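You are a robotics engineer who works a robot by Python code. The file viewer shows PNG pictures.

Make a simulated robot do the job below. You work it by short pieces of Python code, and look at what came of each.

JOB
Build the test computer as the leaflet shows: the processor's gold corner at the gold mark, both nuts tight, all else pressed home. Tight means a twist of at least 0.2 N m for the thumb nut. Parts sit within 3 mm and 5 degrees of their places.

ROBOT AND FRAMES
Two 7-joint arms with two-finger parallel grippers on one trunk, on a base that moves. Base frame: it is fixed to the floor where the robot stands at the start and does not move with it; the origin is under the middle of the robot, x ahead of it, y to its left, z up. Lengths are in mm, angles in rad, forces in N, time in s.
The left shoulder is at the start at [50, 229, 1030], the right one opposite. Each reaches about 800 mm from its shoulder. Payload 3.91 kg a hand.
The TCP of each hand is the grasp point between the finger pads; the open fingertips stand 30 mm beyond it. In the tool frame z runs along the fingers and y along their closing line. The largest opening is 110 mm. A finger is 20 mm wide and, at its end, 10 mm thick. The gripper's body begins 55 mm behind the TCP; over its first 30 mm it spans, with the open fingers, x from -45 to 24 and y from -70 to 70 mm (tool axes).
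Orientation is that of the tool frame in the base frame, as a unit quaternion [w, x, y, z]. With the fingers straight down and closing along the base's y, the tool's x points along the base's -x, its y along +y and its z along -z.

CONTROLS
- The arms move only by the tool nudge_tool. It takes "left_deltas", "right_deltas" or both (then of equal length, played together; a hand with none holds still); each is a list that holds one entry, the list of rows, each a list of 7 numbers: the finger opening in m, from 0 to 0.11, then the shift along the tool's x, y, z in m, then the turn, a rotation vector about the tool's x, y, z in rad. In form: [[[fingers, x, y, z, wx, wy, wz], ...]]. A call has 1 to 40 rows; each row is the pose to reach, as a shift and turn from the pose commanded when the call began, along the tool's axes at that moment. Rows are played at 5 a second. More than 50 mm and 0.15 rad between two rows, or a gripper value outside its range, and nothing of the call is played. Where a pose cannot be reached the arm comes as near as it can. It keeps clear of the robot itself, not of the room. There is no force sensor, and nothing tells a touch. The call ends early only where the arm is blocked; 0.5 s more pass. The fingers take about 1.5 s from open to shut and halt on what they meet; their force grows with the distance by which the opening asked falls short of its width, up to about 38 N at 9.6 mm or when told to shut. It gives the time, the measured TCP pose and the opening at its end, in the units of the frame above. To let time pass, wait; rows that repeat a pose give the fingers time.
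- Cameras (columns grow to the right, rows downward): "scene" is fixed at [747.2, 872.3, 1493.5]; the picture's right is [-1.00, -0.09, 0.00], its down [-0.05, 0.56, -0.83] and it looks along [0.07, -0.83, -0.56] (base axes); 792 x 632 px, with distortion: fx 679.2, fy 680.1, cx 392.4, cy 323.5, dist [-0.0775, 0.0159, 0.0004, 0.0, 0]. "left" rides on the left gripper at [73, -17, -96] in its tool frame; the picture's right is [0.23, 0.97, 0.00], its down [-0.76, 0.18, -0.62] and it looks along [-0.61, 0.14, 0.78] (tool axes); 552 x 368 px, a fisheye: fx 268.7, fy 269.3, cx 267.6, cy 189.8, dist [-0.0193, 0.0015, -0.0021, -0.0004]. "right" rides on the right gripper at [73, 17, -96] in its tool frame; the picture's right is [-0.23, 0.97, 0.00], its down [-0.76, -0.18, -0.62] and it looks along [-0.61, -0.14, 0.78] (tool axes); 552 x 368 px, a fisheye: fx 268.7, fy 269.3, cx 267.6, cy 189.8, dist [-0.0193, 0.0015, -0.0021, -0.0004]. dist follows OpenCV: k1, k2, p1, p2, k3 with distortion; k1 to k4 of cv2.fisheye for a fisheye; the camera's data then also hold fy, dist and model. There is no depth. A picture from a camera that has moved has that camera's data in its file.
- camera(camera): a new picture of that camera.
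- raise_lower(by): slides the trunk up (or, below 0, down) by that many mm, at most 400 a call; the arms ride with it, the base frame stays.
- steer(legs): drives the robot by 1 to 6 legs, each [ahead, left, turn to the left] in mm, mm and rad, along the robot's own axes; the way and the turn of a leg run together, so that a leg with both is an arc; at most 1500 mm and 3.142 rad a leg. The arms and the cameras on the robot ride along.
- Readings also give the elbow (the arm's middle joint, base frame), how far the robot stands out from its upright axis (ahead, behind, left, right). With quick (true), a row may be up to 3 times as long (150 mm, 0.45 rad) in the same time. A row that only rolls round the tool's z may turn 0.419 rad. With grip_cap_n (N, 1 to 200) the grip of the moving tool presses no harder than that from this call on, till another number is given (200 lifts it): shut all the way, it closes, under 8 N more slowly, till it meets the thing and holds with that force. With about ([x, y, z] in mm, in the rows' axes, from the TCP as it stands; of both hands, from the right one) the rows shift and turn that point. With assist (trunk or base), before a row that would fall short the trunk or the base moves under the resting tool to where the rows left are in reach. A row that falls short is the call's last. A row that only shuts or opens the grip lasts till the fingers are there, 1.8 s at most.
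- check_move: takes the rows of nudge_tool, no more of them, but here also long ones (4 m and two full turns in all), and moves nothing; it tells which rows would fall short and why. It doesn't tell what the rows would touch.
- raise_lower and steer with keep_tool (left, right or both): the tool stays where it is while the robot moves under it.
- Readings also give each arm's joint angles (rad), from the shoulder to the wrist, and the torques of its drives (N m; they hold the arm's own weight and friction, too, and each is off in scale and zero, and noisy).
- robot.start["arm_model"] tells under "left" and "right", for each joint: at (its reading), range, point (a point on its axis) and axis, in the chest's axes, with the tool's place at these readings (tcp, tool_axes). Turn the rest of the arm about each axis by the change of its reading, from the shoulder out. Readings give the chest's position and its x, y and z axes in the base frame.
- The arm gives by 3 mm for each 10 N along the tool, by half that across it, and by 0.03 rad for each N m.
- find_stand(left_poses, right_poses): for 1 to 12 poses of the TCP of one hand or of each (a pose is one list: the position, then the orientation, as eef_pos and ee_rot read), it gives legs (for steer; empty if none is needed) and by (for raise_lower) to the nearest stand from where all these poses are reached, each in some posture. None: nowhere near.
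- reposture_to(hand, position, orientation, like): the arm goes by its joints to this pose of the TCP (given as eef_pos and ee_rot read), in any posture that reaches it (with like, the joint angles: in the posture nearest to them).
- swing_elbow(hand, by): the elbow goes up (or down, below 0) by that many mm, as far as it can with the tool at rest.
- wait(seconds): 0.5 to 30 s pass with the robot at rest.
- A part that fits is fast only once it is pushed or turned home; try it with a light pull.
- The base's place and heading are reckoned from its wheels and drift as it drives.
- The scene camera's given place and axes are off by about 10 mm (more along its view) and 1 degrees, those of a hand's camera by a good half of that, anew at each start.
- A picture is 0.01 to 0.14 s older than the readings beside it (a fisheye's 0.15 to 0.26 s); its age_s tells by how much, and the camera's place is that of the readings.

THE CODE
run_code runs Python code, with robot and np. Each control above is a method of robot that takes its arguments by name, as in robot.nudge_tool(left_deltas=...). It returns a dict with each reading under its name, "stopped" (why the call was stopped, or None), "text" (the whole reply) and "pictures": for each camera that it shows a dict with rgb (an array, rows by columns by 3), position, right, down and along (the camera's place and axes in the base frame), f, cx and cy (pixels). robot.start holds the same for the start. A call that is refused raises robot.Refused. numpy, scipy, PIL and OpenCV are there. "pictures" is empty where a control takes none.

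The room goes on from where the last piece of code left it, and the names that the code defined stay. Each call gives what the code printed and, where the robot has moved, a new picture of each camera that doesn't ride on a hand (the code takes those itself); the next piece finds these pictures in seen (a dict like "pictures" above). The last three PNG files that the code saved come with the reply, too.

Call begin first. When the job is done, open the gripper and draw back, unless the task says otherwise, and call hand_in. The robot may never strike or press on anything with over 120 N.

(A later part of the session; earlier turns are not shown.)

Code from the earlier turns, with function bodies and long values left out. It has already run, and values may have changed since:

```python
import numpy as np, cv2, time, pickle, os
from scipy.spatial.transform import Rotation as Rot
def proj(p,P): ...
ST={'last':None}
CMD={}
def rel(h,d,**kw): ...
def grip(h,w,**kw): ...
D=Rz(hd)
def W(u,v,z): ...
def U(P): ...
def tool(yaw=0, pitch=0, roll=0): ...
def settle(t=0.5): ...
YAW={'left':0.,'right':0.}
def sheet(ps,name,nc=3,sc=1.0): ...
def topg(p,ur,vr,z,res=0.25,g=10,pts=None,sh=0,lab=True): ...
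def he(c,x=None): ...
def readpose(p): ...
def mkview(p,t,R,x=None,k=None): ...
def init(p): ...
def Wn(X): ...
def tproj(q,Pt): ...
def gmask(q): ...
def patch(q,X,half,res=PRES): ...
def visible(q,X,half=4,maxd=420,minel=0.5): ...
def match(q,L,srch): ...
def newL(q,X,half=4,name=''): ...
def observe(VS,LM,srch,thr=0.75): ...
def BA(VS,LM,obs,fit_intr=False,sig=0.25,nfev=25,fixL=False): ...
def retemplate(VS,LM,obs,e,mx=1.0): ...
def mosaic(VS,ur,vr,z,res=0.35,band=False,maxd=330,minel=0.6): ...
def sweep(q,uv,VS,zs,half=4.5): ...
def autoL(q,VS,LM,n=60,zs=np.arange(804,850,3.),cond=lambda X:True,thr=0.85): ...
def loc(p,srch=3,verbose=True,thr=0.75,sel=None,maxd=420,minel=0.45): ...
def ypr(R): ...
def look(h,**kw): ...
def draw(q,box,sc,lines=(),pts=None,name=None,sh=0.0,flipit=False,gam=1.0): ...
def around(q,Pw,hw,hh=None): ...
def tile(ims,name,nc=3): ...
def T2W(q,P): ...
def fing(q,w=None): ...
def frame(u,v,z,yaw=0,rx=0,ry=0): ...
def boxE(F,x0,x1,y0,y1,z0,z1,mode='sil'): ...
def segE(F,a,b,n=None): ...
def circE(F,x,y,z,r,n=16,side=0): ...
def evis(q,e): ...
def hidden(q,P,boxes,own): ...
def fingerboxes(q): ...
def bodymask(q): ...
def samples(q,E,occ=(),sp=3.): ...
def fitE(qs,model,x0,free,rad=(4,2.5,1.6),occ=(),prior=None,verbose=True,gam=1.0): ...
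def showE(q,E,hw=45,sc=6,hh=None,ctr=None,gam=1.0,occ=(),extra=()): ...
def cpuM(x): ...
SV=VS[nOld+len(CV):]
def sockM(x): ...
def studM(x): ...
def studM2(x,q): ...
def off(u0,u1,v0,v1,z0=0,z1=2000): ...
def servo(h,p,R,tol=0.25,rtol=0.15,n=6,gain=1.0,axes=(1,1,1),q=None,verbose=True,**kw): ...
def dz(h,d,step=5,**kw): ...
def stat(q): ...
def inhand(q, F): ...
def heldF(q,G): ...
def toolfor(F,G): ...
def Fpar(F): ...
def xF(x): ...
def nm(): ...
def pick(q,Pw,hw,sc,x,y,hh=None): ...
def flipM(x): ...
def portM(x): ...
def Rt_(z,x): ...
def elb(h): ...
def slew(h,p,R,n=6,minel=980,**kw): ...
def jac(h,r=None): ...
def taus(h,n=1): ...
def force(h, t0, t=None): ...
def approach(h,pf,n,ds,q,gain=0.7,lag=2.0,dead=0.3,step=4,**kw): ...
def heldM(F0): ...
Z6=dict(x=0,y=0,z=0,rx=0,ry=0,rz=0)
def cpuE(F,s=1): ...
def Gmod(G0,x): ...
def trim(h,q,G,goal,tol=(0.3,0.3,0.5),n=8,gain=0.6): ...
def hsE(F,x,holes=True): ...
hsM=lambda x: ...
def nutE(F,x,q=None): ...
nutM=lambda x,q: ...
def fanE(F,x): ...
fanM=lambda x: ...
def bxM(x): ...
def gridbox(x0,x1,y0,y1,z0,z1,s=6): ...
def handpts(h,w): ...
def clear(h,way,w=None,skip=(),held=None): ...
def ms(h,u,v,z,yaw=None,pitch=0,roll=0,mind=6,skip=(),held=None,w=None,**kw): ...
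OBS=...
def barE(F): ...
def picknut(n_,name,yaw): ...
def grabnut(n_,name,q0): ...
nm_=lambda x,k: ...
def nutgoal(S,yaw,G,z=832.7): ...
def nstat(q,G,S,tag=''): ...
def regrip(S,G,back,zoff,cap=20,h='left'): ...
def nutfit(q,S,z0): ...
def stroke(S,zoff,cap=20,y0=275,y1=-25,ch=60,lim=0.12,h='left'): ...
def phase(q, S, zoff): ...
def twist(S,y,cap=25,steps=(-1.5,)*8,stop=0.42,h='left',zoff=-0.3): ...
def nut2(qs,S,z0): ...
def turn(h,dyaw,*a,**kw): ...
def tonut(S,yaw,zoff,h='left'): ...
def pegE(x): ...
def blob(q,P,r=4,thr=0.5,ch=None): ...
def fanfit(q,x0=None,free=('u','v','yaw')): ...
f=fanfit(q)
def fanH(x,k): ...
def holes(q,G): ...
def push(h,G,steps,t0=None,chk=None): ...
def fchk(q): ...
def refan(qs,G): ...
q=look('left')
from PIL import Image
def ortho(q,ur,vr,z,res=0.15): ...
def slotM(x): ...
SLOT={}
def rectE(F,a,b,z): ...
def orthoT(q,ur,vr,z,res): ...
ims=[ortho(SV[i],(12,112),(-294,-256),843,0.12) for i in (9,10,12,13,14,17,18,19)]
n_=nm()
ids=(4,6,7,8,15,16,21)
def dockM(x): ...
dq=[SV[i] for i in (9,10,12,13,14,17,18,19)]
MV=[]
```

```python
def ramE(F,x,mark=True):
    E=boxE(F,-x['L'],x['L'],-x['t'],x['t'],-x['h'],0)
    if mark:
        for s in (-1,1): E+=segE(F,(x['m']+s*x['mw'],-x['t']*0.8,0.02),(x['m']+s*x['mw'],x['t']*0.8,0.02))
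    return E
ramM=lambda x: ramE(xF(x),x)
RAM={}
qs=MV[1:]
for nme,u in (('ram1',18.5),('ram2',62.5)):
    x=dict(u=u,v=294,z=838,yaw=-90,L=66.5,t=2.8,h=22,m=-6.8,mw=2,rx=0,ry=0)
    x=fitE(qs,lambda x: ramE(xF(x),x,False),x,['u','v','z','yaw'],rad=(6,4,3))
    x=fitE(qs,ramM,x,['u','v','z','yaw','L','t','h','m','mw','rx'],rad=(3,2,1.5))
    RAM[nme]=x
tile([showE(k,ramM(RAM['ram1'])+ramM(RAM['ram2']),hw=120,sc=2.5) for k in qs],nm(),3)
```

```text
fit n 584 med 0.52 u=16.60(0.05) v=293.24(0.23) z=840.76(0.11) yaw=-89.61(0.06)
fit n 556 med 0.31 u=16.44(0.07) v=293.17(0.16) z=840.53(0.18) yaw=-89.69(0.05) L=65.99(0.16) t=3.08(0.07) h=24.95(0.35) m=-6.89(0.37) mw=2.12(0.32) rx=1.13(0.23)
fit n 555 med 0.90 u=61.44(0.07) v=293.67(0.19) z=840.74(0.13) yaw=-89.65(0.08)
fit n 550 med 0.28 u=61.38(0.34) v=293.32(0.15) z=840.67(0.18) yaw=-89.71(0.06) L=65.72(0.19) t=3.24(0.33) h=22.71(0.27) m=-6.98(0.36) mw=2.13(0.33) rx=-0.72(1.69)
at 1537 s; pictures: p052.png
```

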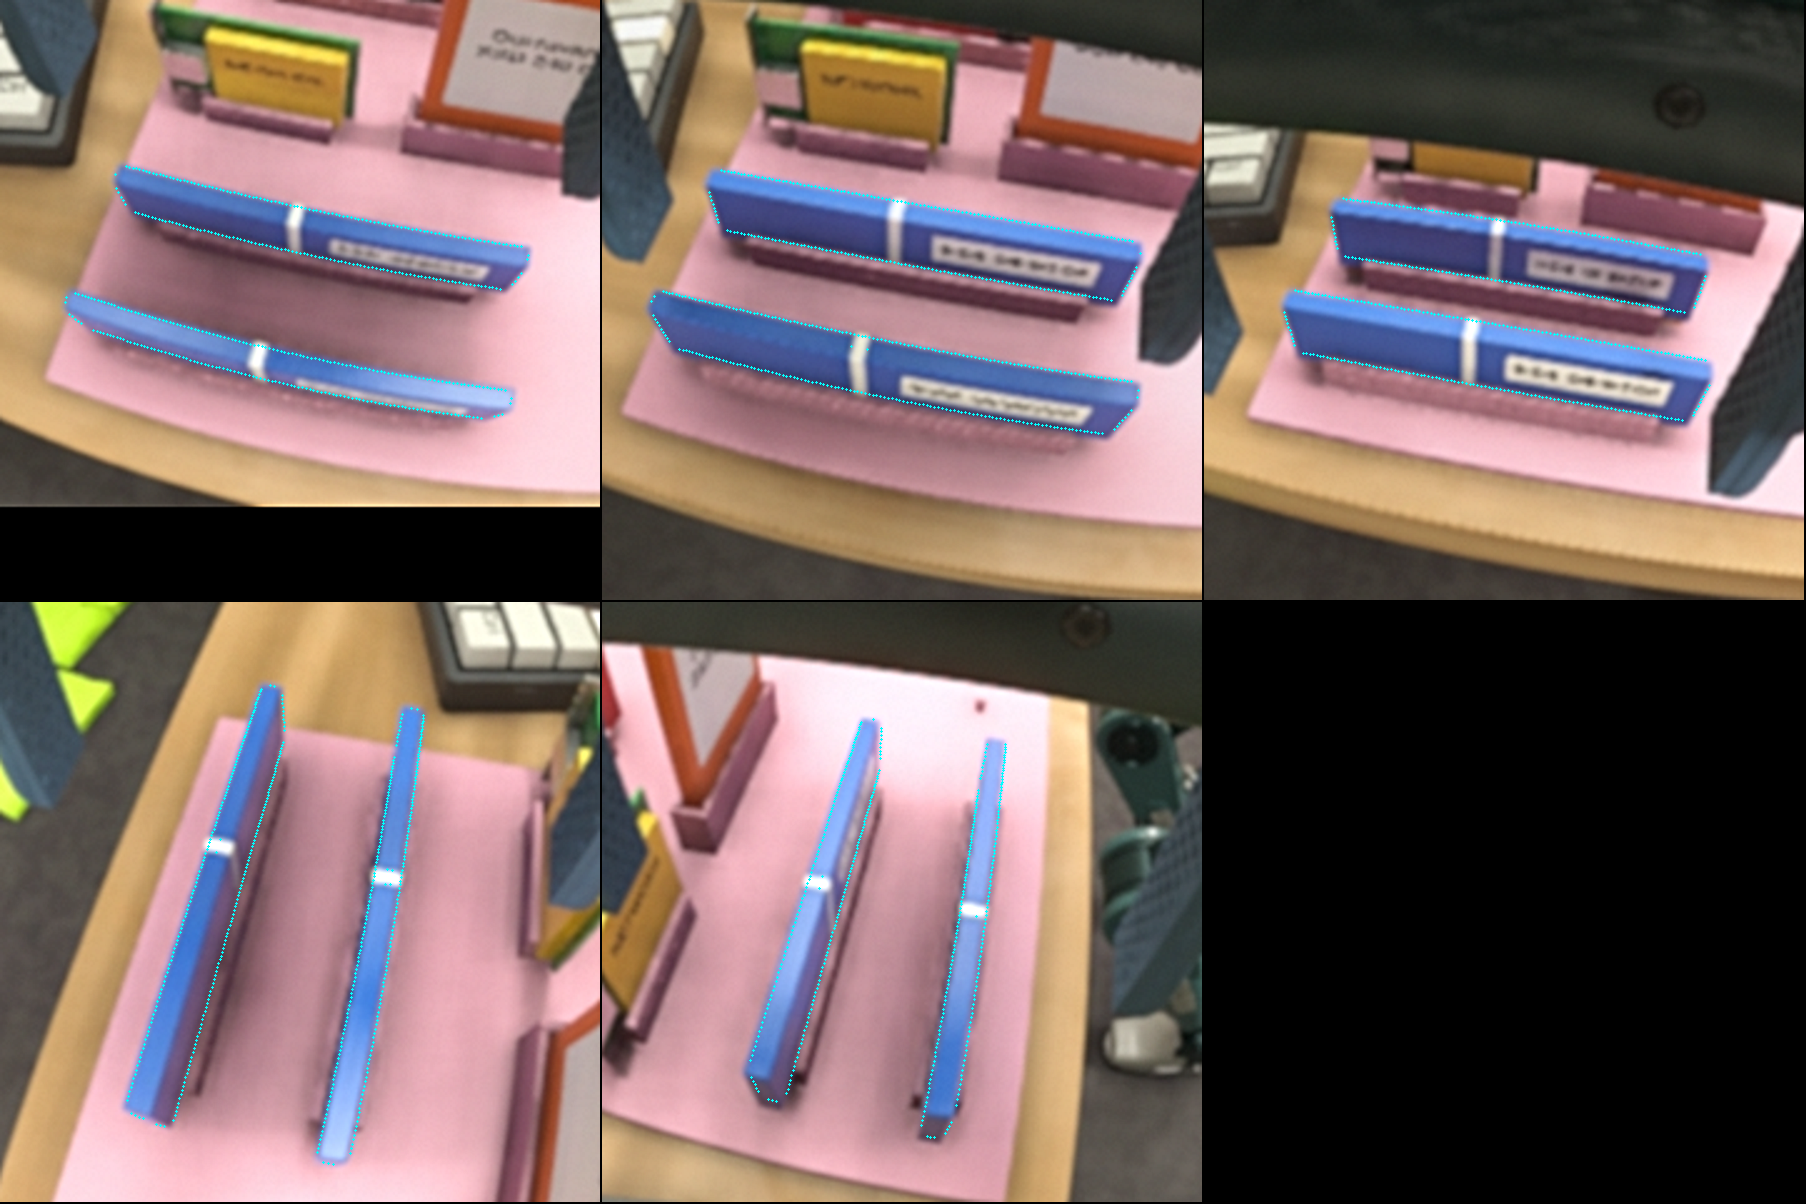

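```python
for k in ('ram1','ram2'):
    x=RAM[k]; OBS[k]=(x['u']-4,x['u']+4,226,361,800,841)
RD=dict(L=66.0,t=3.1,h=23.5,m=-6.9,mw=2.1)
def pick_ram(name,dv=0,ztcp=855.5):
    x={**RAM[name],**RD,'rx':0,'ry':0}; yw=x['yaw']+180
    p=U(CMD['left'][0]); ms('left',p[0],p[1],max(p[2],905),step=20)
    grip('left',26,grip_cap_n=200)
    ms('left',x['u'],x['v']+dv,905,yw,step=20)
    ms('left',x['u'],x['v']+dv,878,yw,step=10,skip=(name,))
    for it in range(3):
        q=look('left',verbose=False); f=fitE([q],ramM,x,['u','v','yaw'],rad=(4,2.5,1.5))
        e=np.array([f['u'],f['v']+dv])-U(q['t'])[:2]; ey=f['yaw']+180-ypr(q['Rt'])[0]; print('err',e,ey)
        if abs(e[0])<0.5 and abs(e[1])<1.2 and abs(ey)<0.5: break
        rel('left',D@[0.8*e[0],0.8*e[1],0])
        if abs(ey)>0.4: turn('left',ey)
    print(clear('left',[(CMD['left'][0]+[0,0,ztcp-878],CMD['left'][1])],skip=(name,)))
    return x,q,f
x,q,f=pick_ram('ram1')
dz('left',855.5-878); q=look('left'); f=fitE([q],ramM,x,['u','v','yaw','z'],rad=(4,2.5,1.5)); print(inhand(q,xF(f))[0])
tile([showE(q,ramM(f),hw=180,sc=3)],nm(),1)
```

```text
Traceback (most recent call last):
  File "code116", line 18, in <module>
    x,q,f=pick_ram('ram1')
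          ~~~~~~~~^^^^^^^^
  File "code116", line 6, in pick_ram
    p=U(CMD['left'][0]); ms('left',p[0],p[1],max(p[2],905),step=20)
                         ~~^^^^^^^^^^^^^^^^^^^^^^^^^^^^^^^^^^^^^^^^
ValueError: matmul: Input operand 1 does not have enough dimensions (has 0, gufunc core with signature (n?,k),(k,m?)->(n?,m?) requires 1)
at 1537 s; pictures: none, as the robot has not moved
```

```python
print(max,W,U,type(D),YAW,U(CMD['left'][0]))
def pick_ram(name,dv=0,ztcp=855.5):
    x={**RAM[name],**RD,'rx':0,'ry':0}; yw=x['yaw']+180
    p=U(CMD['left'][0]); ms('left',float(p[0]),float(p[1]),float(max(p[2],905)),YAW['left'],step=20)
    grip('left',26,grip_cap_n=200)
    ms('left',x['u'],x['v']+dv,905,yw,step=20)
    ms('left',x['u'],x['v']+dv,878,yw,step=10,skip=(name,))
    for it in range(3):
        q=look('left',verbose=False); f=fitE([q],ramM,x,['u','v','yaw'],rad=(4,2.5,1.5))
        e=np.array([f['u'],f['v']+dv])-U(q['t'])[:2]; ey=f['yaw']+180-ypr(q['Rt'])[0]; print('err',e,ey)
        if abs(e[0])<0.5 and abs(e[1])<1.2 and abs(ey)<0.5: break
        rel('left',D@[0.8*e[0],0.8*e[1],0])
        if abs(ey)>0.4: turn('left',ey)
    return x,q,f
import traceback
try:
    x,q,f=pick_ram('ram1')
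except Exception as e:
    tb=e.__traceback__
    while tb: print(tb.tb_frame.f_code.co_name,tb.tb_lineno); tb=tb.tb_next
    raise
dz('left',855.5-878); q=look('left'); f=fitE([q],ramM,x,['u','v','yaw','z'],rad=(4,2.5,1.5)); print(inhand(q,xF(f))[0])
tile([showE(q,ramM(f),hw=180,sc=3)],nm(),1)
```

```text
<built-in function max> <function W at 0x7f4012bdc5e0> <function U at 0x7f4012bdc680> <class 'numpy.ndarray'> {'left': 270, 'right': -280} [ 40. 330. 900.]
<module> 17
pick_ram 4
ms 25
tool 24
Traceback (most recent call last):
  File "code117", line 17, in <module>
    x,q,f=pick_ram('ram1')
          ~~~~~~~~^^^^^^^^
  File "code117", line 4, in pick_ram
    p=U(CMD['left'][0]); ms('left',float(p[0]),float(p[1]),float(max(p[2],905)),YAW['left'],step=20)
                         ~~^^^^^^^^^^^^^^^^^^^^^^^^^^^^^^^^^^^^^^^^^^^^^^^^^^^^^^^^^^^^^^^^^^^^^^^^^
ValueError: matmul: Input operand 1 does not have enough dimensions (has 0, gufunc core with signature (n?,k),(k,m?)->(n?,m?) requires 1)
at 1537 s; pictures: none, as the robot has not moved
```

```python
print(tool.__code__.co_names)
RAMD=RD; RD=np.diag([-1.,1,-1])
print(np.abs(tool(270)-CMD['left'][1]).max(), np.abs(tool(-280,30)-CMD['right'][1]).max())
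import types,dis
def gl(c):
    s={i.argval for i in dis.get_instructions(c) if i.opname=='LOAD_GLOBAL'}
    for k_ in c.co_consts:
        if isinstance(k_,types.CodeType): s|=gl(k_)
    return s
used={}
for n1,v1 in list(globals().items()):
    if isinstance(v1,types.FunctionType) and v1.__globals__ is globals():
        for g_ in gl(v1.__code__):
            if g_ in globals() and not isinstance(globals()[g_],types.ModuleType): used.setdefault(g_,[]).append(n1)
print('DATA',{k_:v_[:4] for k_,v_ in used.items() if not callable(globals()[k_])})
print('FUNCS',[k_ for k_ in used if callable(globals()[k_])])
print({k_:used.get(k_) for k_ in ('push','holes','blob','ortho','rectE','res','ramE','tonut')})
```

```text
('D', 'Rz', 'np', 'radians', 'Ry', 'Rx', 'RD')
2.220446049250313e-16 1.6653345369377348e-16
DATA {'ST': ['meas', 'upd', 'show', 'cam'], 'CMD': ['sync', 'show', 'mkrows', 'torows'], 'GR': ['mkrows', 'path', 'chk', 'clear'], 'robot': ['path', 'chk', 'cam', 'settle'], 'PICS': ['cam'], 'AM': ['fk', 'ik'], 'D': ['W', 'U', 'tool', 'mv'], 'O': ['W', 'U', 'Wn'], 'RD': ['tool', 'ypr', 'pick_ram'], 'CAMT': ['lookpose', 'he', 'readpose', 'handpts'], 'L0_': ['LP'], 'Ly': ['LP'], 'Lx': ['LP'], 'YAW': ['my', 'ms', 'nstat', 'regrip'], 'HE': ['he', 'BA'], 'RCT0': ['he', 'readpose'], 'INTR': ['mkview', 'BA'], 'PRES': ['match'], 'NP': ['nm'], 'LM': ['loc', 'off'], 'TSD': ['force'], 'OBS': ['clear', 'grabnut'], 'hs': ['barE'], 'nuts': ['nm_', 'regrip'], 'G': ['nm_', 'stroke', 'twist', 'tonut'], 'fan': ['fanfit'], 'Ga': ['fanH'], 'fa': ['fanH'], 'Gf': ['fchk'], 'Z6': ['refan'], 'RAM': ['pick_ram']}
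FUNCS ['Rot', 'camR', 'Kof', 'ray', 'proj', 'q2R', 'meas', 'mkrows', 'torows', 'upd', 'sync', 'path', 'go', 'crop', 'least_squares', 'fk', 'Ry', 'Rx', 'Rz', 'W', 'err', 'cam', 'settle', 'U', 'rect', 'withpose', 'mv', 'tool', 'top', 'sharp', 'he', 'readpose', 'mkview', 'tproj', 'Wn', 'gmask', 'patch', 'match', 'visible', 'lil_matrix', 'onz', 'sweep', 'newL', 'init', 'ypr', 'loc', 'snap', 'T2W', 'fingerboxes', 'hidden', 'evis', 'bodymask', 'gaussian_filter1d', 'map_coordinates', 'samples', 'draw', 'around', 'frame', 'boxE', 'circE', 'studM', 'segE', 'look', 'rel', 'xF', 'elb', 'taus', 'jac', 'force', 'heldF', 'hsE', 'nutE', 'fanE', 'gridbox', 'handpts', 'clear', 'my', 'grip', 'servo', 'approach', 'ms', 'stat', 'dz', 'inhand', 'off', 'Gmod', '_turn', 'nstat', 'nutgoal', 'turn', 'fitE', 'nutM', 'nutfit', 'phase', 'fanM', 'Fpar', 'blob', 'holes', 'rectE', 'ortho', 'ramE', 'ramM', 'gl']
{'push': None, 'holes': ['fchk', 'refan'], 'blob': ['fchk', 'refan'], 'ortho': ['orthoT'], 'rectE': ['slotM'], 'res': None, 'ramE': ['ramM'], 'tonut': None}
at 1537 s; pictures: none, as the robot has not moved
```

```python
def pick_ram(name,dv=0):
    x={**RAM[name],**RAMD,'rx':0,'ry':0}; yw=x['yaw']+180
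    p=U(CMD['left'][0]); ms('left',float(p[0]),float(p[1]),float(max(p[2],905)),YAW['left'],step=20)
    grip('left',26,grip_cap_n=200)
    ms('left',x['u'],x['v']+dv,905,yw,step=20)
    ms('left',x['u'],x['v']+dv,878,yw,step=10,skip=(name,))
    for it in range(3):
        q=look('left',verbose=False); f=fitE([q],ramM,x,['u','v','yaw'],rad=(4,2.5,1.5))
        e=np.array([f['u'],f['v']+dv])-U(q['t'])[:2]; ey=f['yaw']+180-ypr(q['Rt'])[0]; print('err',e,ey)
        if abs(e[0])<0.5 and abs(e[1])<1.2 and abs(ey)<0.5: break
        rel('left',D@[0.8*e[0],0.8*e[1],0])
        if abs(ey)>0.4: turn('left',ey)
    return x,q,f
x,q,f=pick_ram('ram1')
dz('left',855.5-878); q=look('left'); f=fitE([q],ramM,x,['u','v','yaw','z'],rad=(4,2.5,1.5)); print(inhand(q,xF(f))[0])
tile([showE(q,ramM(f),hw=180,sc=3)],nm(),1)
```

```text
fit n 124 med 0.15 u=16.26(0.04) v=292.20(0.40) yaw=-89.88(0.06)
err [ 0.91 -2.62] 0.026777678693065354
fit n 119 med 0.13 u=15.72(0.04) v=293.87(0.22) yaw=-89.91(0.07)
err [-0.26  0.22] 0.053496165335232604
loc left 613 n 0 e 9.00 uvz [ 17.92 293.16 856.66] ypr [90.01  0.02  0.02] vs read [0. 0. 0.]
fit n 152 med 0.13 u=16.60(0.10) v=292.73(0.37) yaw=-89.98(0.06) z=840.93(0.53)
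[ 0.44  1.32 15.74]
at 1553 s; pictures: scene, p053.png
```

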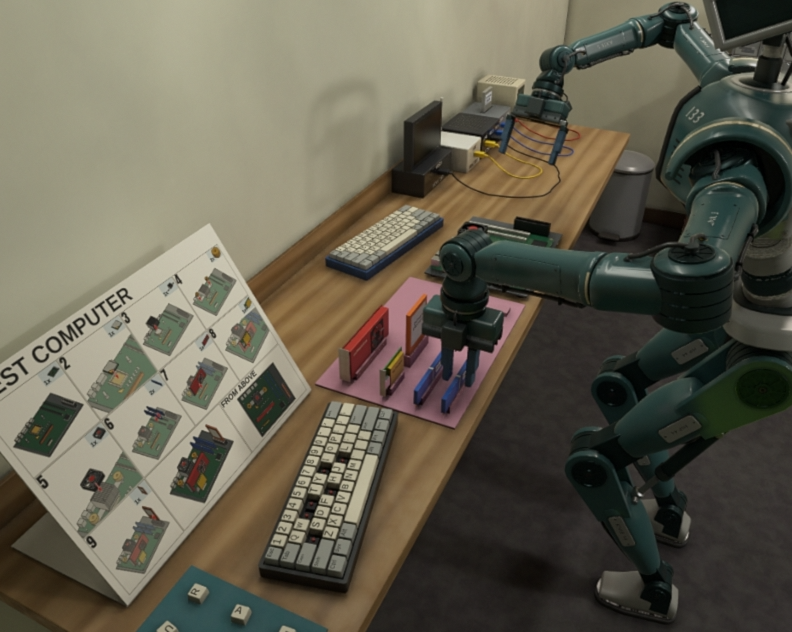

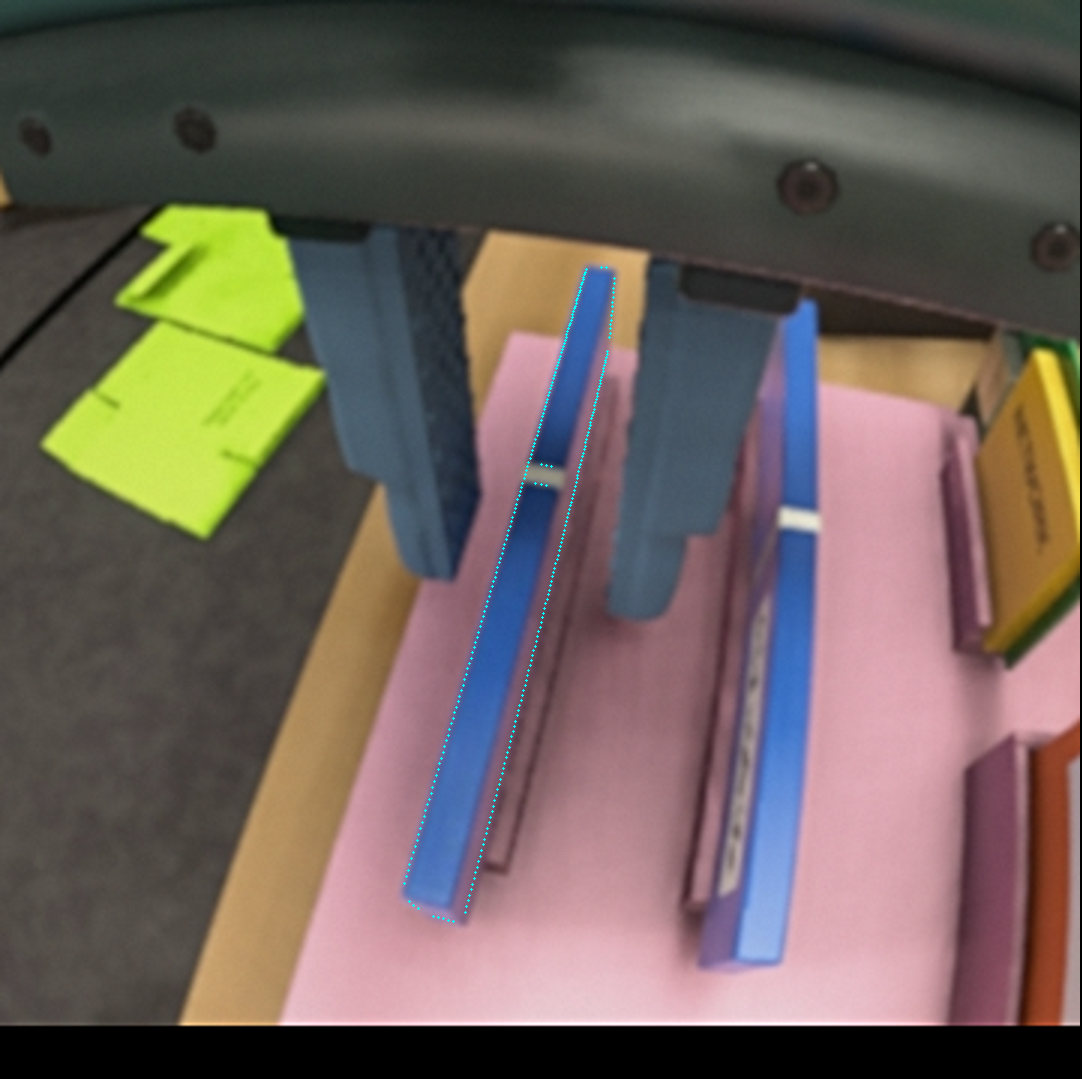

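```python
def centre(x,M,n=4,tol=0.45,free=('u','v','yaw','z')):
    for it in range(n):
        q=look('left',verbose=False); f=fitE([q],M,x,list(free),rad=(3,2,1.5),verbose=False); g=inhand(q,xF(f)); print(' in hand',g[0],'yaw err %.2f'%((f['yaw']+180-ypr(q['Rt'])[0]+90)%180-90))
        if abs(g[0][1])<tol: break
        rel('left',q['Rt'][:,1]*g[0][1]*0.8)
    return q,f
q,f=centre(x,ramM)
t0=taus('left',6)
grip('left',0,grip_cap_n=12); settle(1.0); print(ST['last']['left_gripper_width'],force('left',t0))
grip('left',0,grip_cap_n=200); q=look('left',verbose=False); f=fitE([q],ramM,f,['u','v','yaw','z'],rad=(3,2,1.5)); Gr=inhand(q,xF(f)); print(Gr[0],q['w'])
off(0,40,215,370)
o=push('left',Gr,[2,3,4,6],t0)
dz('left',45,step=10); q=look('left'); 
def ramH(G): return lambda x,k: ramE(heldF(k,Gmod(G,x)),{**RAMD,**{kk:v for kk,v in x.items() if kk in RAMD}})
xx=fitE([q],ramH(Gr),dict(Z6),['x','y','z','ry','rz'],rad=(3,2,1.5)); print(q['w'])
tile([showE(q,ramH(Gr)(xx,q),hw=180,sc=3)],nm(),1)
```

```text
in hand [ 0.93  1.09 15.33] yaw err -0.02
 in hand [ 0.95  0.01 14.71] yaw err -0.02
6.1 [-0.29  0.52 -0.25]
fit n 65 med 0.08 u=16.98(0.24) v=292.24(0.25) yaw=-90.04(0.19) z=842.46(1.33)
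[ 0.68 -0.07 14.45] 5.7
 dz +2.0 part 16.89 292.19 844.27 ypr -90.02 -0.04 0.07 cmd-act [-0.5  -1.79 -1.22] F [0.21 1.03 0.3 ] w 5.7 n 0  
 dz +3.0 part 16.21 292.63 847.22 ypr -90.01 0.02 -0.02 cmd-act [ 0.15 -2.21 -1.17] F [-0.02  0.24 -0.27] w 5.7 n 0  
 dz +4.0 part 16.08 292.16 851.95 ypr -90.04 0.01 0.07 cmd-act [ 0.31 -1.74 -1.9 ] F [ 0.11  0.43 -0.38] w 5.7 n 1  
 dz +6.0 part 17.50 292.79 857.70 ypr -90.04 0.00 0.03 cmd-act [-1.12 -2.38 -1.65] F [-0.47  0.44 -0.14] w 5.7 n 1  
loc left 621 n 3 e 0.91 uvz [ 16.69 292.5  916.65] ypr [90.05  0.1  -0.01] vs read [0.82 0.12 0.13]
fit n 62 med 0.09 x=-0.04(0.43) y=-1.18(0.54) z=-5.73(2.80) ry=1.21(1.22) rz=-0.13(0.27)
5.7
at 1568 s; pictures: scene, p054.png
```

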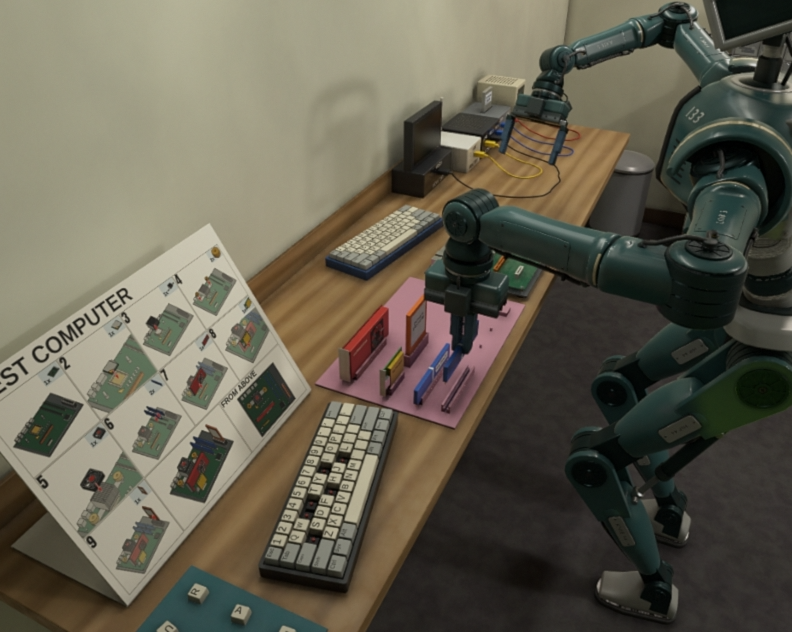

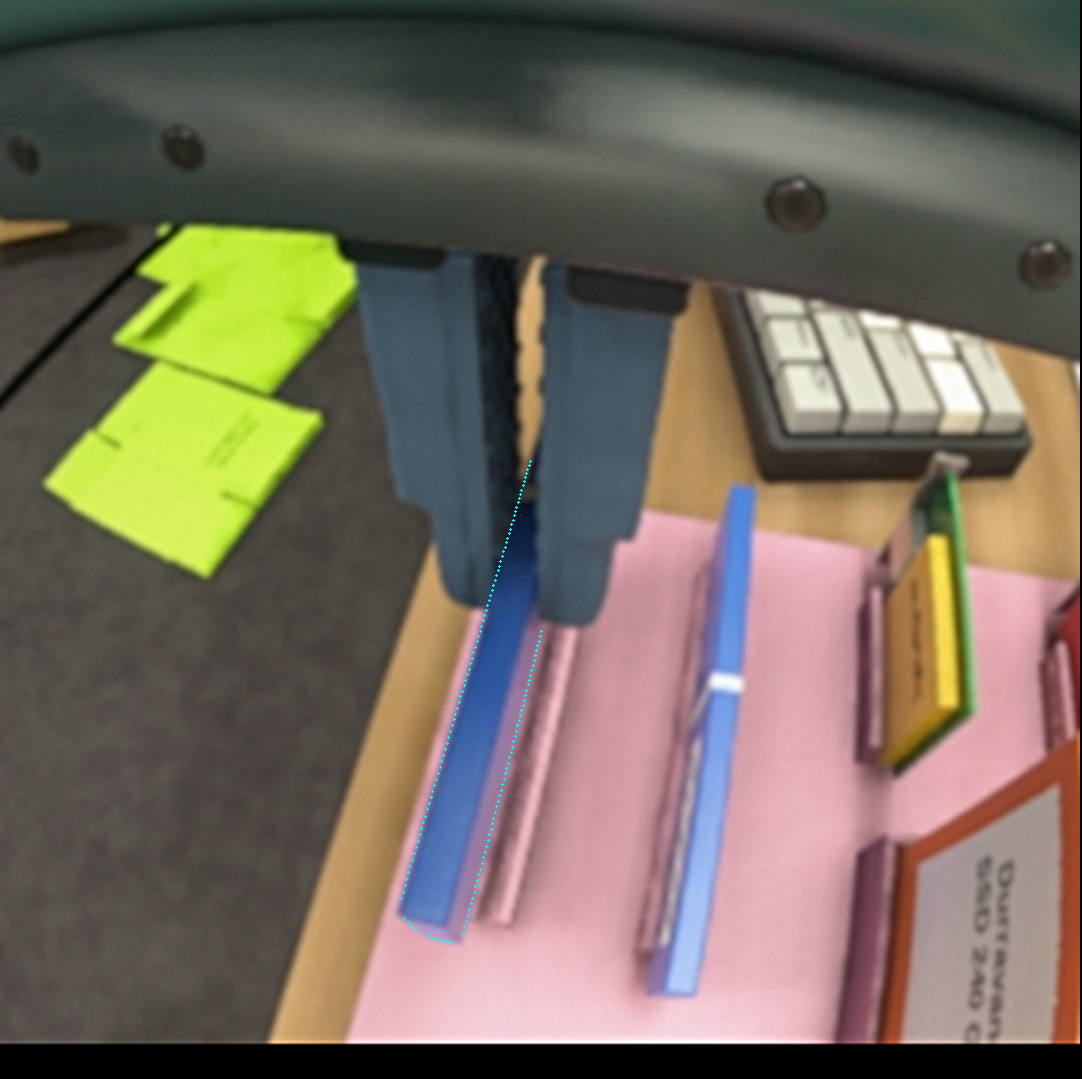

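```python
Gr=(np.array([0.7,0.0,15.2]),Gr[1]); OBS.pop('ram1'); OBS['hold1']=(8,26,226,361,800,818)
HR=gridbox(-67,67,-3,3,15,48)
ms('left',16.5,293,935,90,step=15,held=HR)
ms('left',30,60,935,90,step=20,held=HR)
ms('left',30,-20,935,180.25,step=20,held=HR)
ms('left',40,-214.3,935,180.25,step=20,held=HR)
ms('left',128.2,-214.3,935,180.25,step=20,held=HR)
ms('left',128.2,-214.3,905,180.25,step=10,held=HR)
assert 5<ST['last']['left_gripper_width']<7
ms('right',140,-360,960,-272,35,step=20)
ms('right',140,-338,925,-272,35,step=12)
q=look('left'); qr=look('right'); F=heldF(q,Gr)
n_=nm(); Image.fromarray(qr['rgb'][::-1,::-1]).resize((1656,1104),Image.LANCZOS).save(n_)
tile([showE(q,ramE(F,RAMD),hw=180,sc=3),showE(qr,ramE(F,RAMD),hw=130,sc=4)],nm(),2)
```

```text
loc left 622 n 25 e 0.30 uvz [ 128.46 -214.    903.9 ] ypr [-179.79    0.37   -0.42] vs read [-0.17  0.39  0.08]
loc right 623 n 4 e 0.64 uvz [ 138.94 -336.68  925.5 ] ypr [87.94 35.16 -0.37] vs read [-0.48  0.42  0.12]
at 1587 s; pictures: scene, p055.png
```

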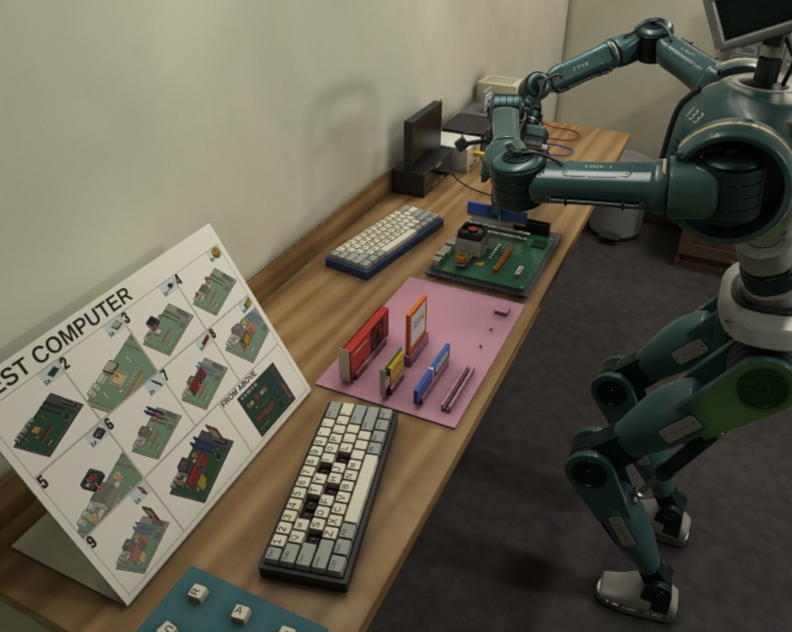

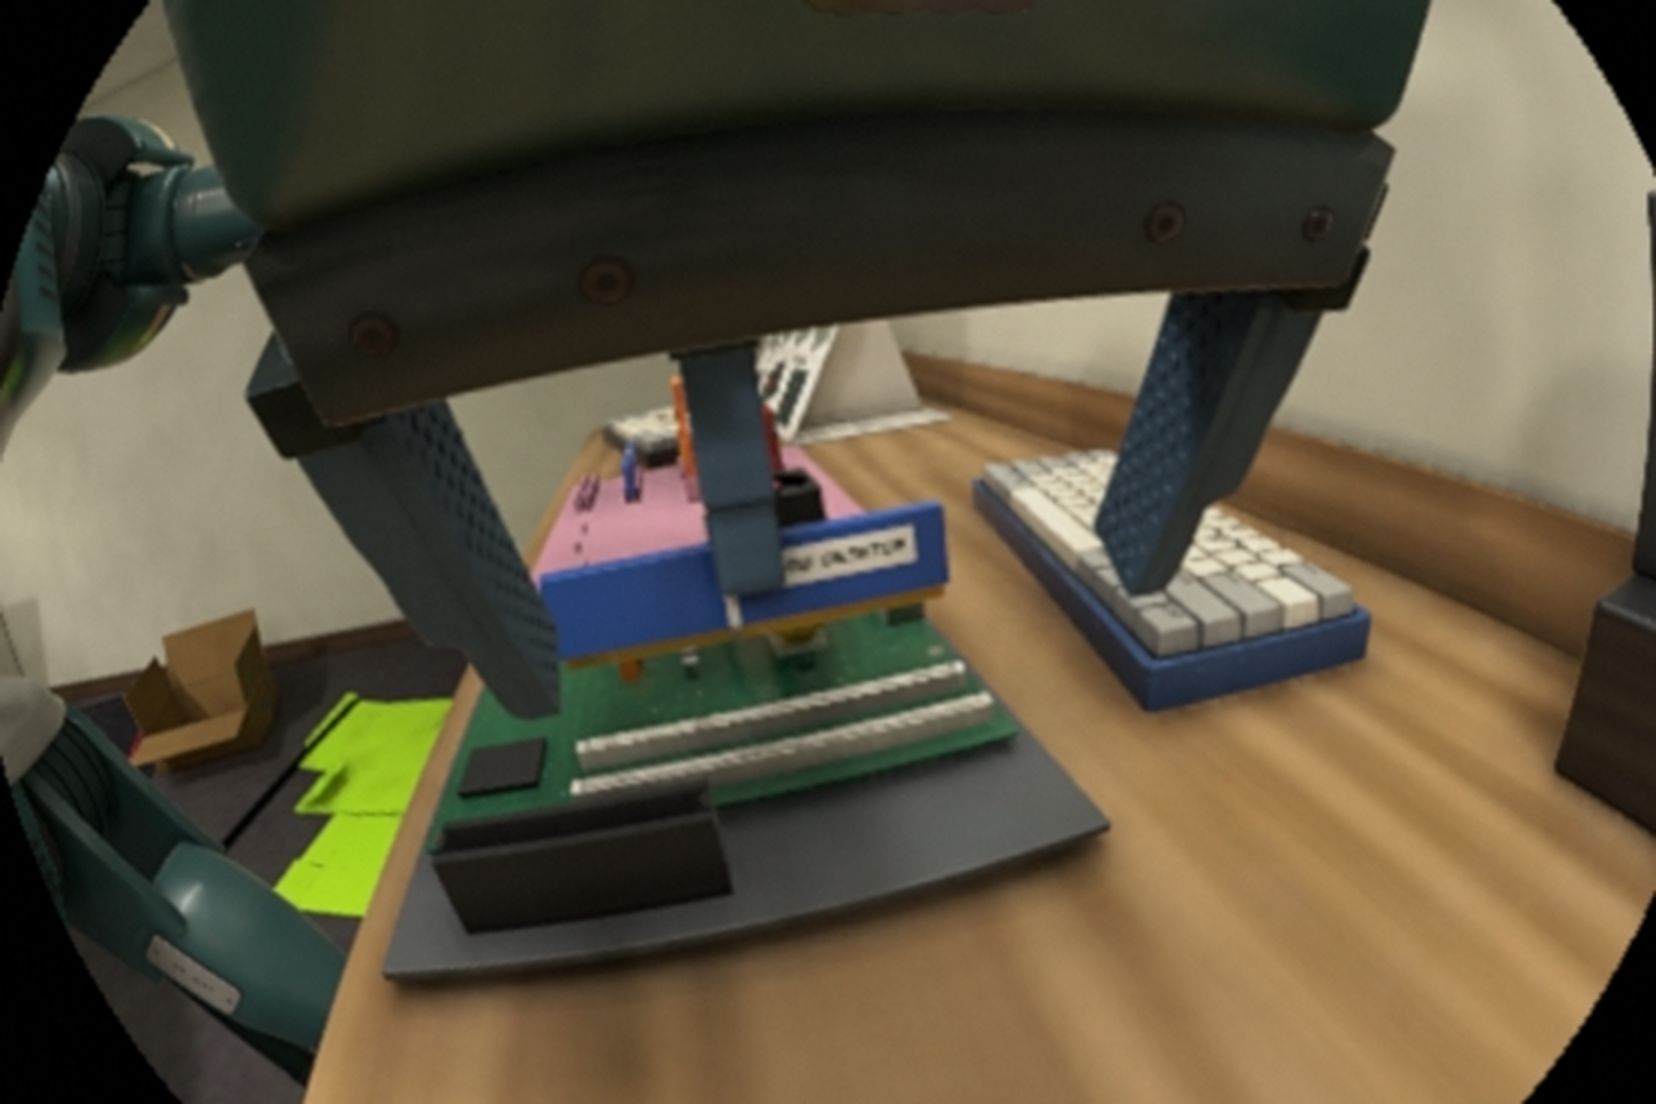

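```python
ms('right',118,-338,925,-272,35,step=12)
dz('left',-20)
q=look('left'); qr=look('right')
def slotBox(x):
    F=frame(x['u'],x['v'],0,x['yaw']); return boxE(F,-x['L'],x['L'],-x['t'],x['t'],819.55,x['z'],mode='all')
def fixview(qr,E,free=('x','y','z','rx','ry','rz'),ctr=None,prior=None,verbose=True):
    # rigid offset of the known world that best explains this view -> returned as function mapping true frames to apparent ones
    c=ctr if ctr is not None else np.mean([e['a'] for e in E],0)
    def T(x):
        R=Rot.from_rotvec(D@np.radians([x['rx'],x['ry'],x['rz']])).as_matrix(); t=c-R@c+D@np.array([x['x'],x['y'],x['z']]); return R,t
    def M(x): return movE(E,*T(x))
    x=fitE([qr],M,dict(Z6),list(free),rad=(3,2,1.5),verbose=verbose); return T(x)
def movE(E,R,t):
    out=[]
    for e in E:
        e=dict(e)
        for k_ in ('a','b'): e[k_]=R@e[k_]+t
        if e.get('n') is not None: e['n']=tuple(R@n for n in e['n']) if isinstance(e['n'],tuple) else R@e['n']
        if e.get('box') is not None: e['box']=(R@e['box'][0]+t,R@e['box'][1],e['box'][2])
        out.append(e)
    return out
Ew=slotBox(SLOT['r1'])+slotBox(SLOT['r2'])
dk=SLOT['dock']; Fd=frame(dk['u'],dk['v'],0,0.25)
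Rw,tw=fixview(qr,Ew,free=('x','z','ry'))
F=heldF(q,Gr); Fa=(Rw@F[0]+tw,Rw@F[1])
def tabE(F,x): return segE(F,(-x['Lt'],-0.6,-x['ht']),(x['Lt'],-0.6,-x['ht']))+segE(F,(-x['Lt'],-0.6,-x['h']-1),(-x['Lt'],-0.6,-x['ht']))+segE(F,(x['Lt'],-0.6,-x['h']-1),(x['Lt'],-0.6,-x['ht']))
RAMD.update(t=3.4,L=66.3,h=24.5,Lt=64.5,ht=30)
im1=showE(qr,movE(Ew,Rw,tw)+ramE(Fa,RAMD)+tabE(Fa,RAMD),hw=100,sc=8,hh=60)
im2=showE(q,ramE(F,RAMD),hw=130,sc=4,hh=150)
for im in (im1,im2): im.save(nm())
```

```text
loc left 624 n 21 e 0.28 uvz [ 128.14 -214.08  883.26] ypr [-179.76    0.41   -0.36] vs read [-0.62  0.28 -0.5 ]
loc right 625 n 3 e 0.85 uvz [ 117.5  -336.15  924.99] ypr [88.11 34.96  0.2 ] vs read [0.08 0.08 0.39]
fit n 243 med 0.19 x=-11.55(18.03) z=0.41(0.42) ry=0.01(0.10)
at 1590 s; pictures: scene, p057.png, p058.png
```

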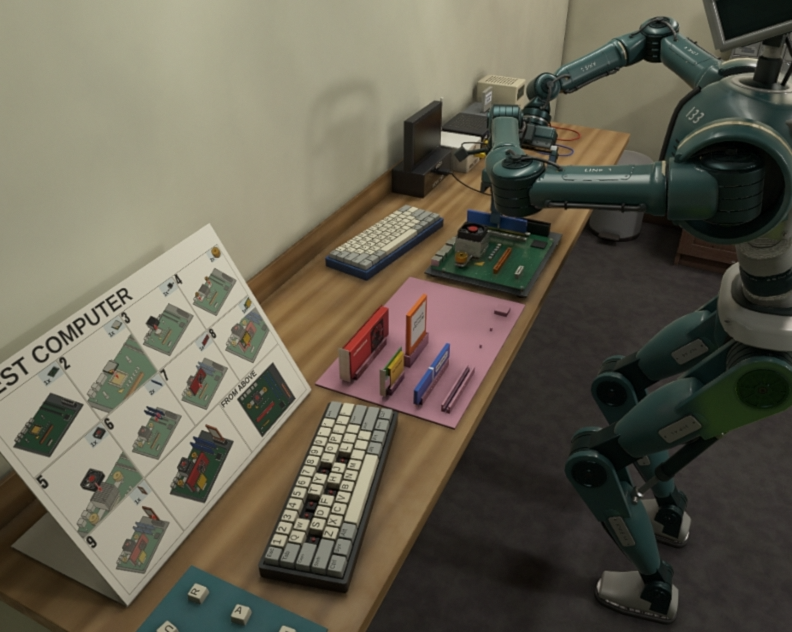

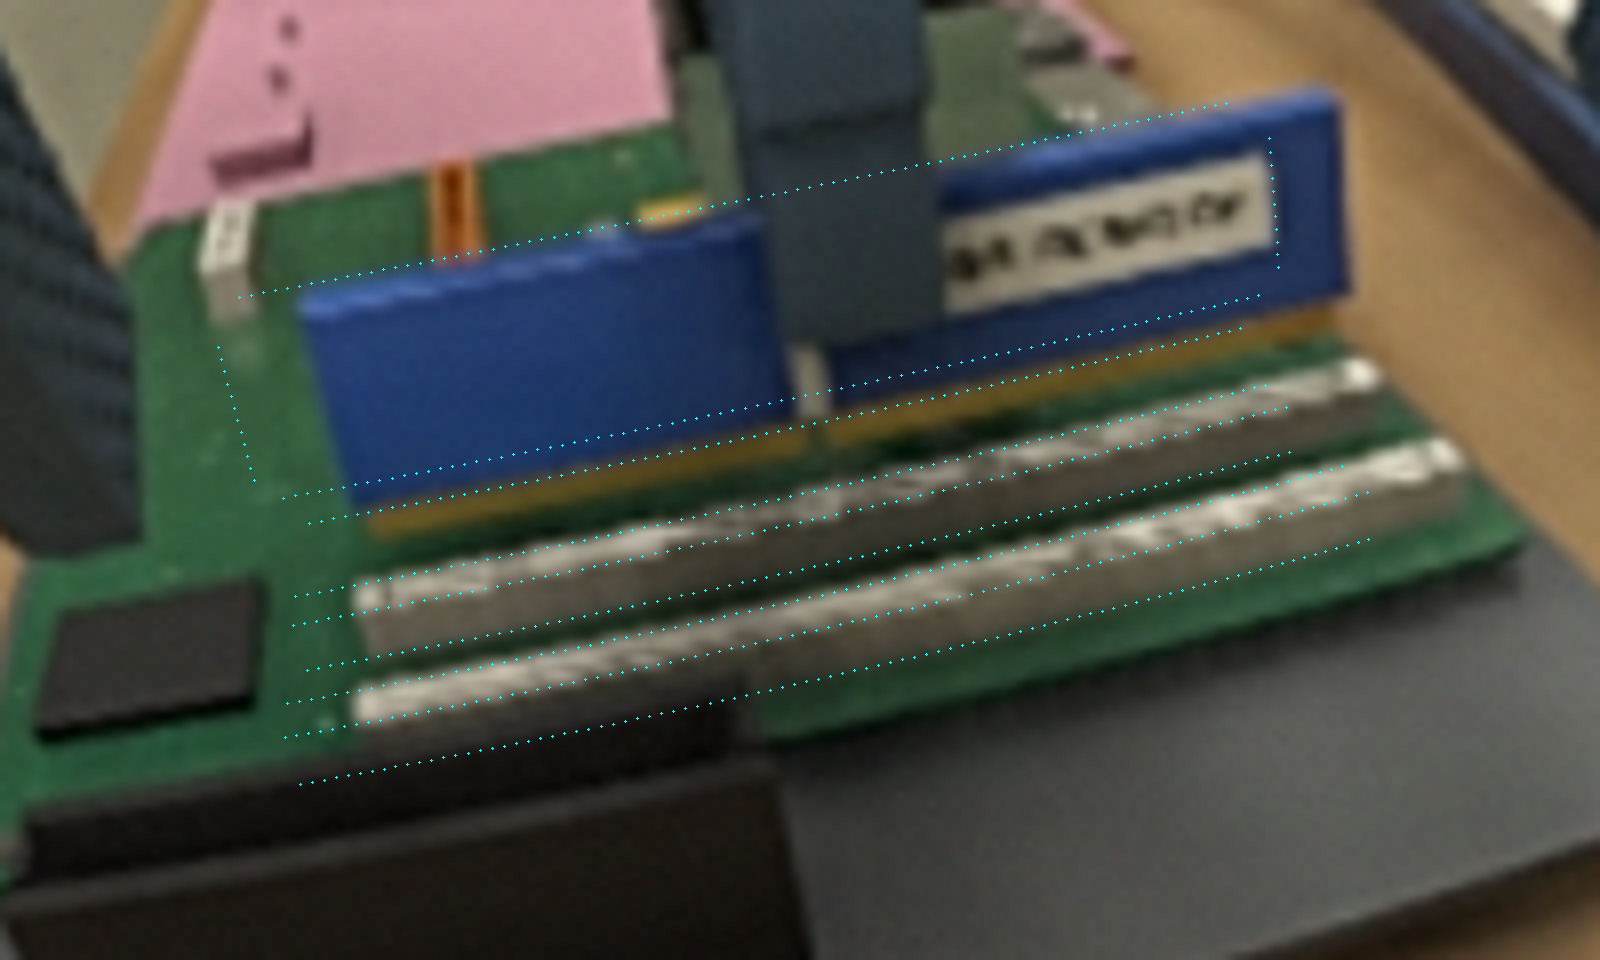

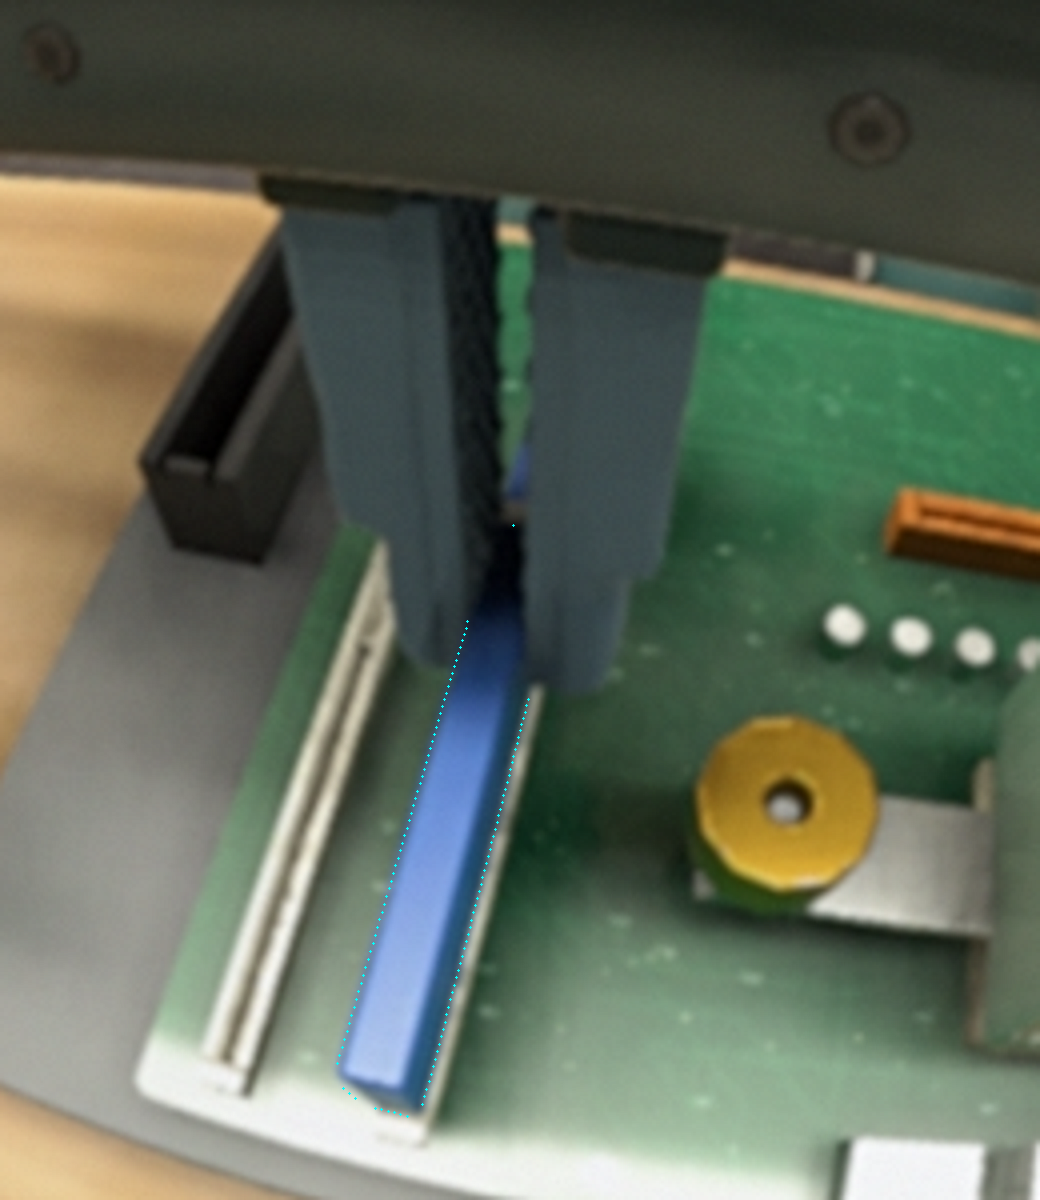

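```python
import cv2
from PIL import ImageDraw
def vortho(q,F,xr,zr,y=0,res=0.1,g=5,gam=0.75,flipx=False):
    # rectify onto the plane y=const of frame F (x along, z up)
    xs=np.arange(xr[0],xr[1],res); zs=np.arange(zr[0],zr[1],res)[::-1]
    if flipx: xs=xs[::-1]
    X,Z=np.meshgrid(xs,zs); P=F[0]+np.stack([X,np.full_like(X,y),Z],-1).reshape(-1,3)@F[1].T
    uv=proj(q,P).reshape(len(zs),len(xs),2).astype(np.float32)
    a=cv2.remap(q['rgb'],uv[...,0],uv[...,1],cv2.INTER_CUBIC); im=Image.fromarray((255*(a/255.)**gam).astype(np.uint8)); d=ImageDraw.Draw(im)
    for x_ in np.arange(np.ceil(xr[0]/g)*g,xr[1],g):
        for z_ in np.arange(np.ceil(zr[0]/g)*g,zr[1],g):
            px=np.argmin(abs(xs-x_)); py=np.argmin(abs(zs-z_)); d.point([(px,py),(px+1,py),(px-1,py),(px,py+1),(px,py-1)],fill=(0,255,255))
        if round(x_/g)%2==0: d.text((np.argmin(abs(xs-x_))-8,2),'%g'%x_,fill=(255,255,0))
    for z_ in np.arange(np.ceil(zr[0]/g)*g,zr[1],g): d.text((2,np.argmin(abs(zs-z_))-5),'%g'%z_,fill=(255,255,0))
    return im
S1=SLOT['r1']; Fs=frame(S1['u'],S1['v'],S1['z'],0.25)
print(Fpar(F))
vortho(qr,Fs,(-80,80),(-12,48),y=-3.5).save(nm())
```

```text
{'u': np.float64(128.7335493718614), 'v': np.float64(-213.97872057473703), 'z': np.float64(868.0518739662392), 'yaw': np.float64(0.1285936248125245), 'ry': np.float64(0.3154225185537883), 'rx': np.float64(0.3347993520156418)}
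at 1590 s; pictures: p059.png
```

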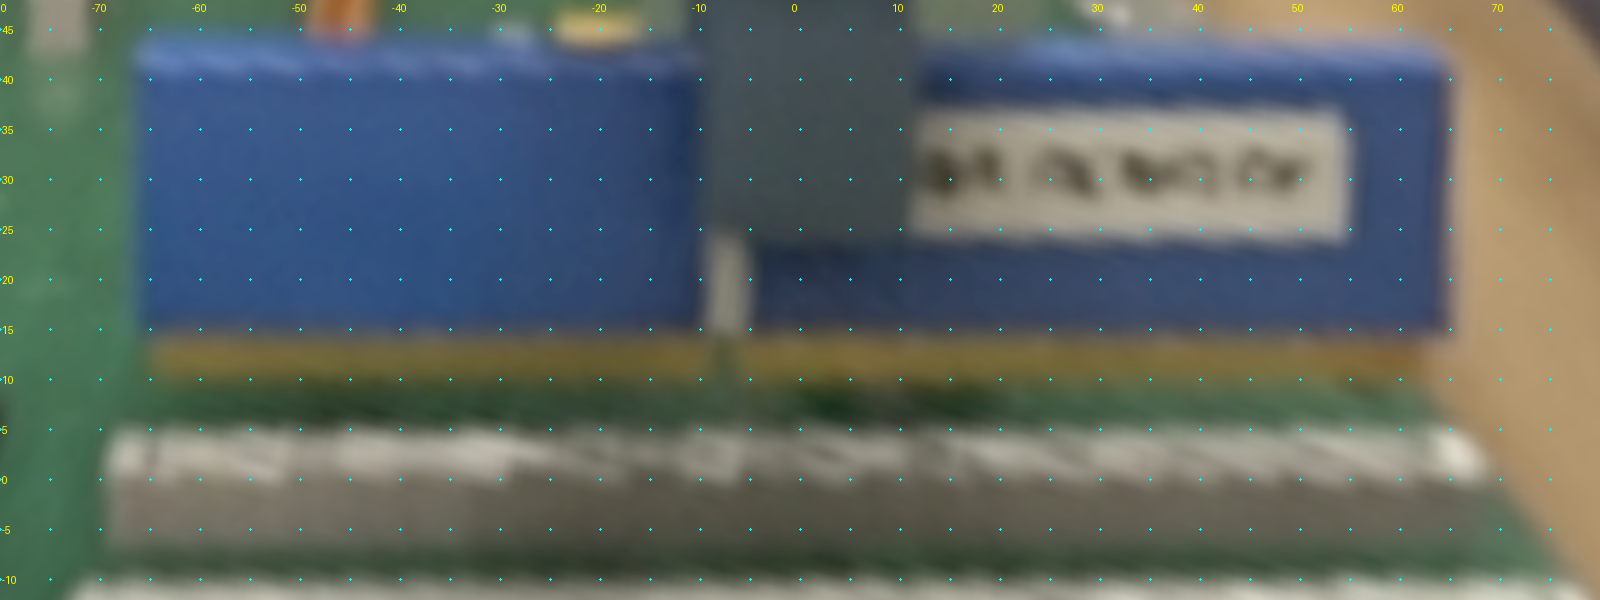

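```python
RAMD.update(L=66.0,t=3.3,h=26.5,ht=32.6)
Gr=(np.array([0.2,0.0,15.6]),Gr[1])
xx=fitE([q],ramH(Gr),dict(Z6,t=3.3),['y','rz','t','x'],rad=(2.5,1.5)); print(ypr(q['Rt']))
Gr=Gmod(Gr,dict(Z6,y=np.clip(xx['y'],-0.3,0.3),rz=xx['rz'])); print(Gr[0],Fpar(heldF(q,Gr)))
Ft=frame(S1['u'],S1['v'],826.4+26.6,0.25); pT,RT=toolfor(Ft,Gr)
q=servo('left',pT+[0,0,11],RT,tol=0.35,rtol=0.28,gain=0.7,n=6,q=q); print(Fpar(heldF(q,Gr)))
```

```text
fit n 71 med 0.24 y=0.35(0.15) rz=-0.65(0.22) t=3.14(0.05) x=0.49(0.32)
[-179.76    0.41   -0.36]
[ 0.2  0.3 15.6] {'u': np.float64(128.23197100505783), 'v': np.float64(-214.27833095896702), 'z': np.float64(867.6535615767556), 'yaw': np.float64(0.7741774657158724), 'ry': np.float64(0.3113773839821767), 'rx': np.float64(0.33935744533411344)}
  servo 0 n 21 e 0.28 err [-0.12  0.11 -3.66] rot [-0.34 -0.31 -0.52]
  servo 1 n 21 e 0.26 err [-0.33  0.8  -1.75] rot [ 0.06 -0.02 -0.02]
  servo 2 n 20 e 0.18 err [ 0.11 -0.12 -1.68] rot [ 0.08 -0.01  0.02]
  servo 3 n 18 e 0.38 err [-0.1  -0.55  0.46] rot [ 0.13  0.03 -0.03]
  servo 4 n 18 e 0.29 err [-0.13 -0.65  0.46] rot [ 0.12  0.03 -0.03]
  servo 5 n 19 e 0.24 err [ 0.38 -0.01 -1.  ] rot [ 0.14  0.01 -0.03]
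  servo 6 n 20 e 0.33 err [-0.19 -0.57  0.79] rot [ 0.08  0.   -0.03]
{'u': np.float64(128.38137323781655), 'v': np.float64(-213.70960687193113), 'z': np.float64(863.210241277626), 'yaw': np.float64(0.27505545364283557), 'ry': np.float64(-0.0026345097624809197), 'rx': np.float64(-0.07622790420471433)}
at 1596 s; pictures: scene
```

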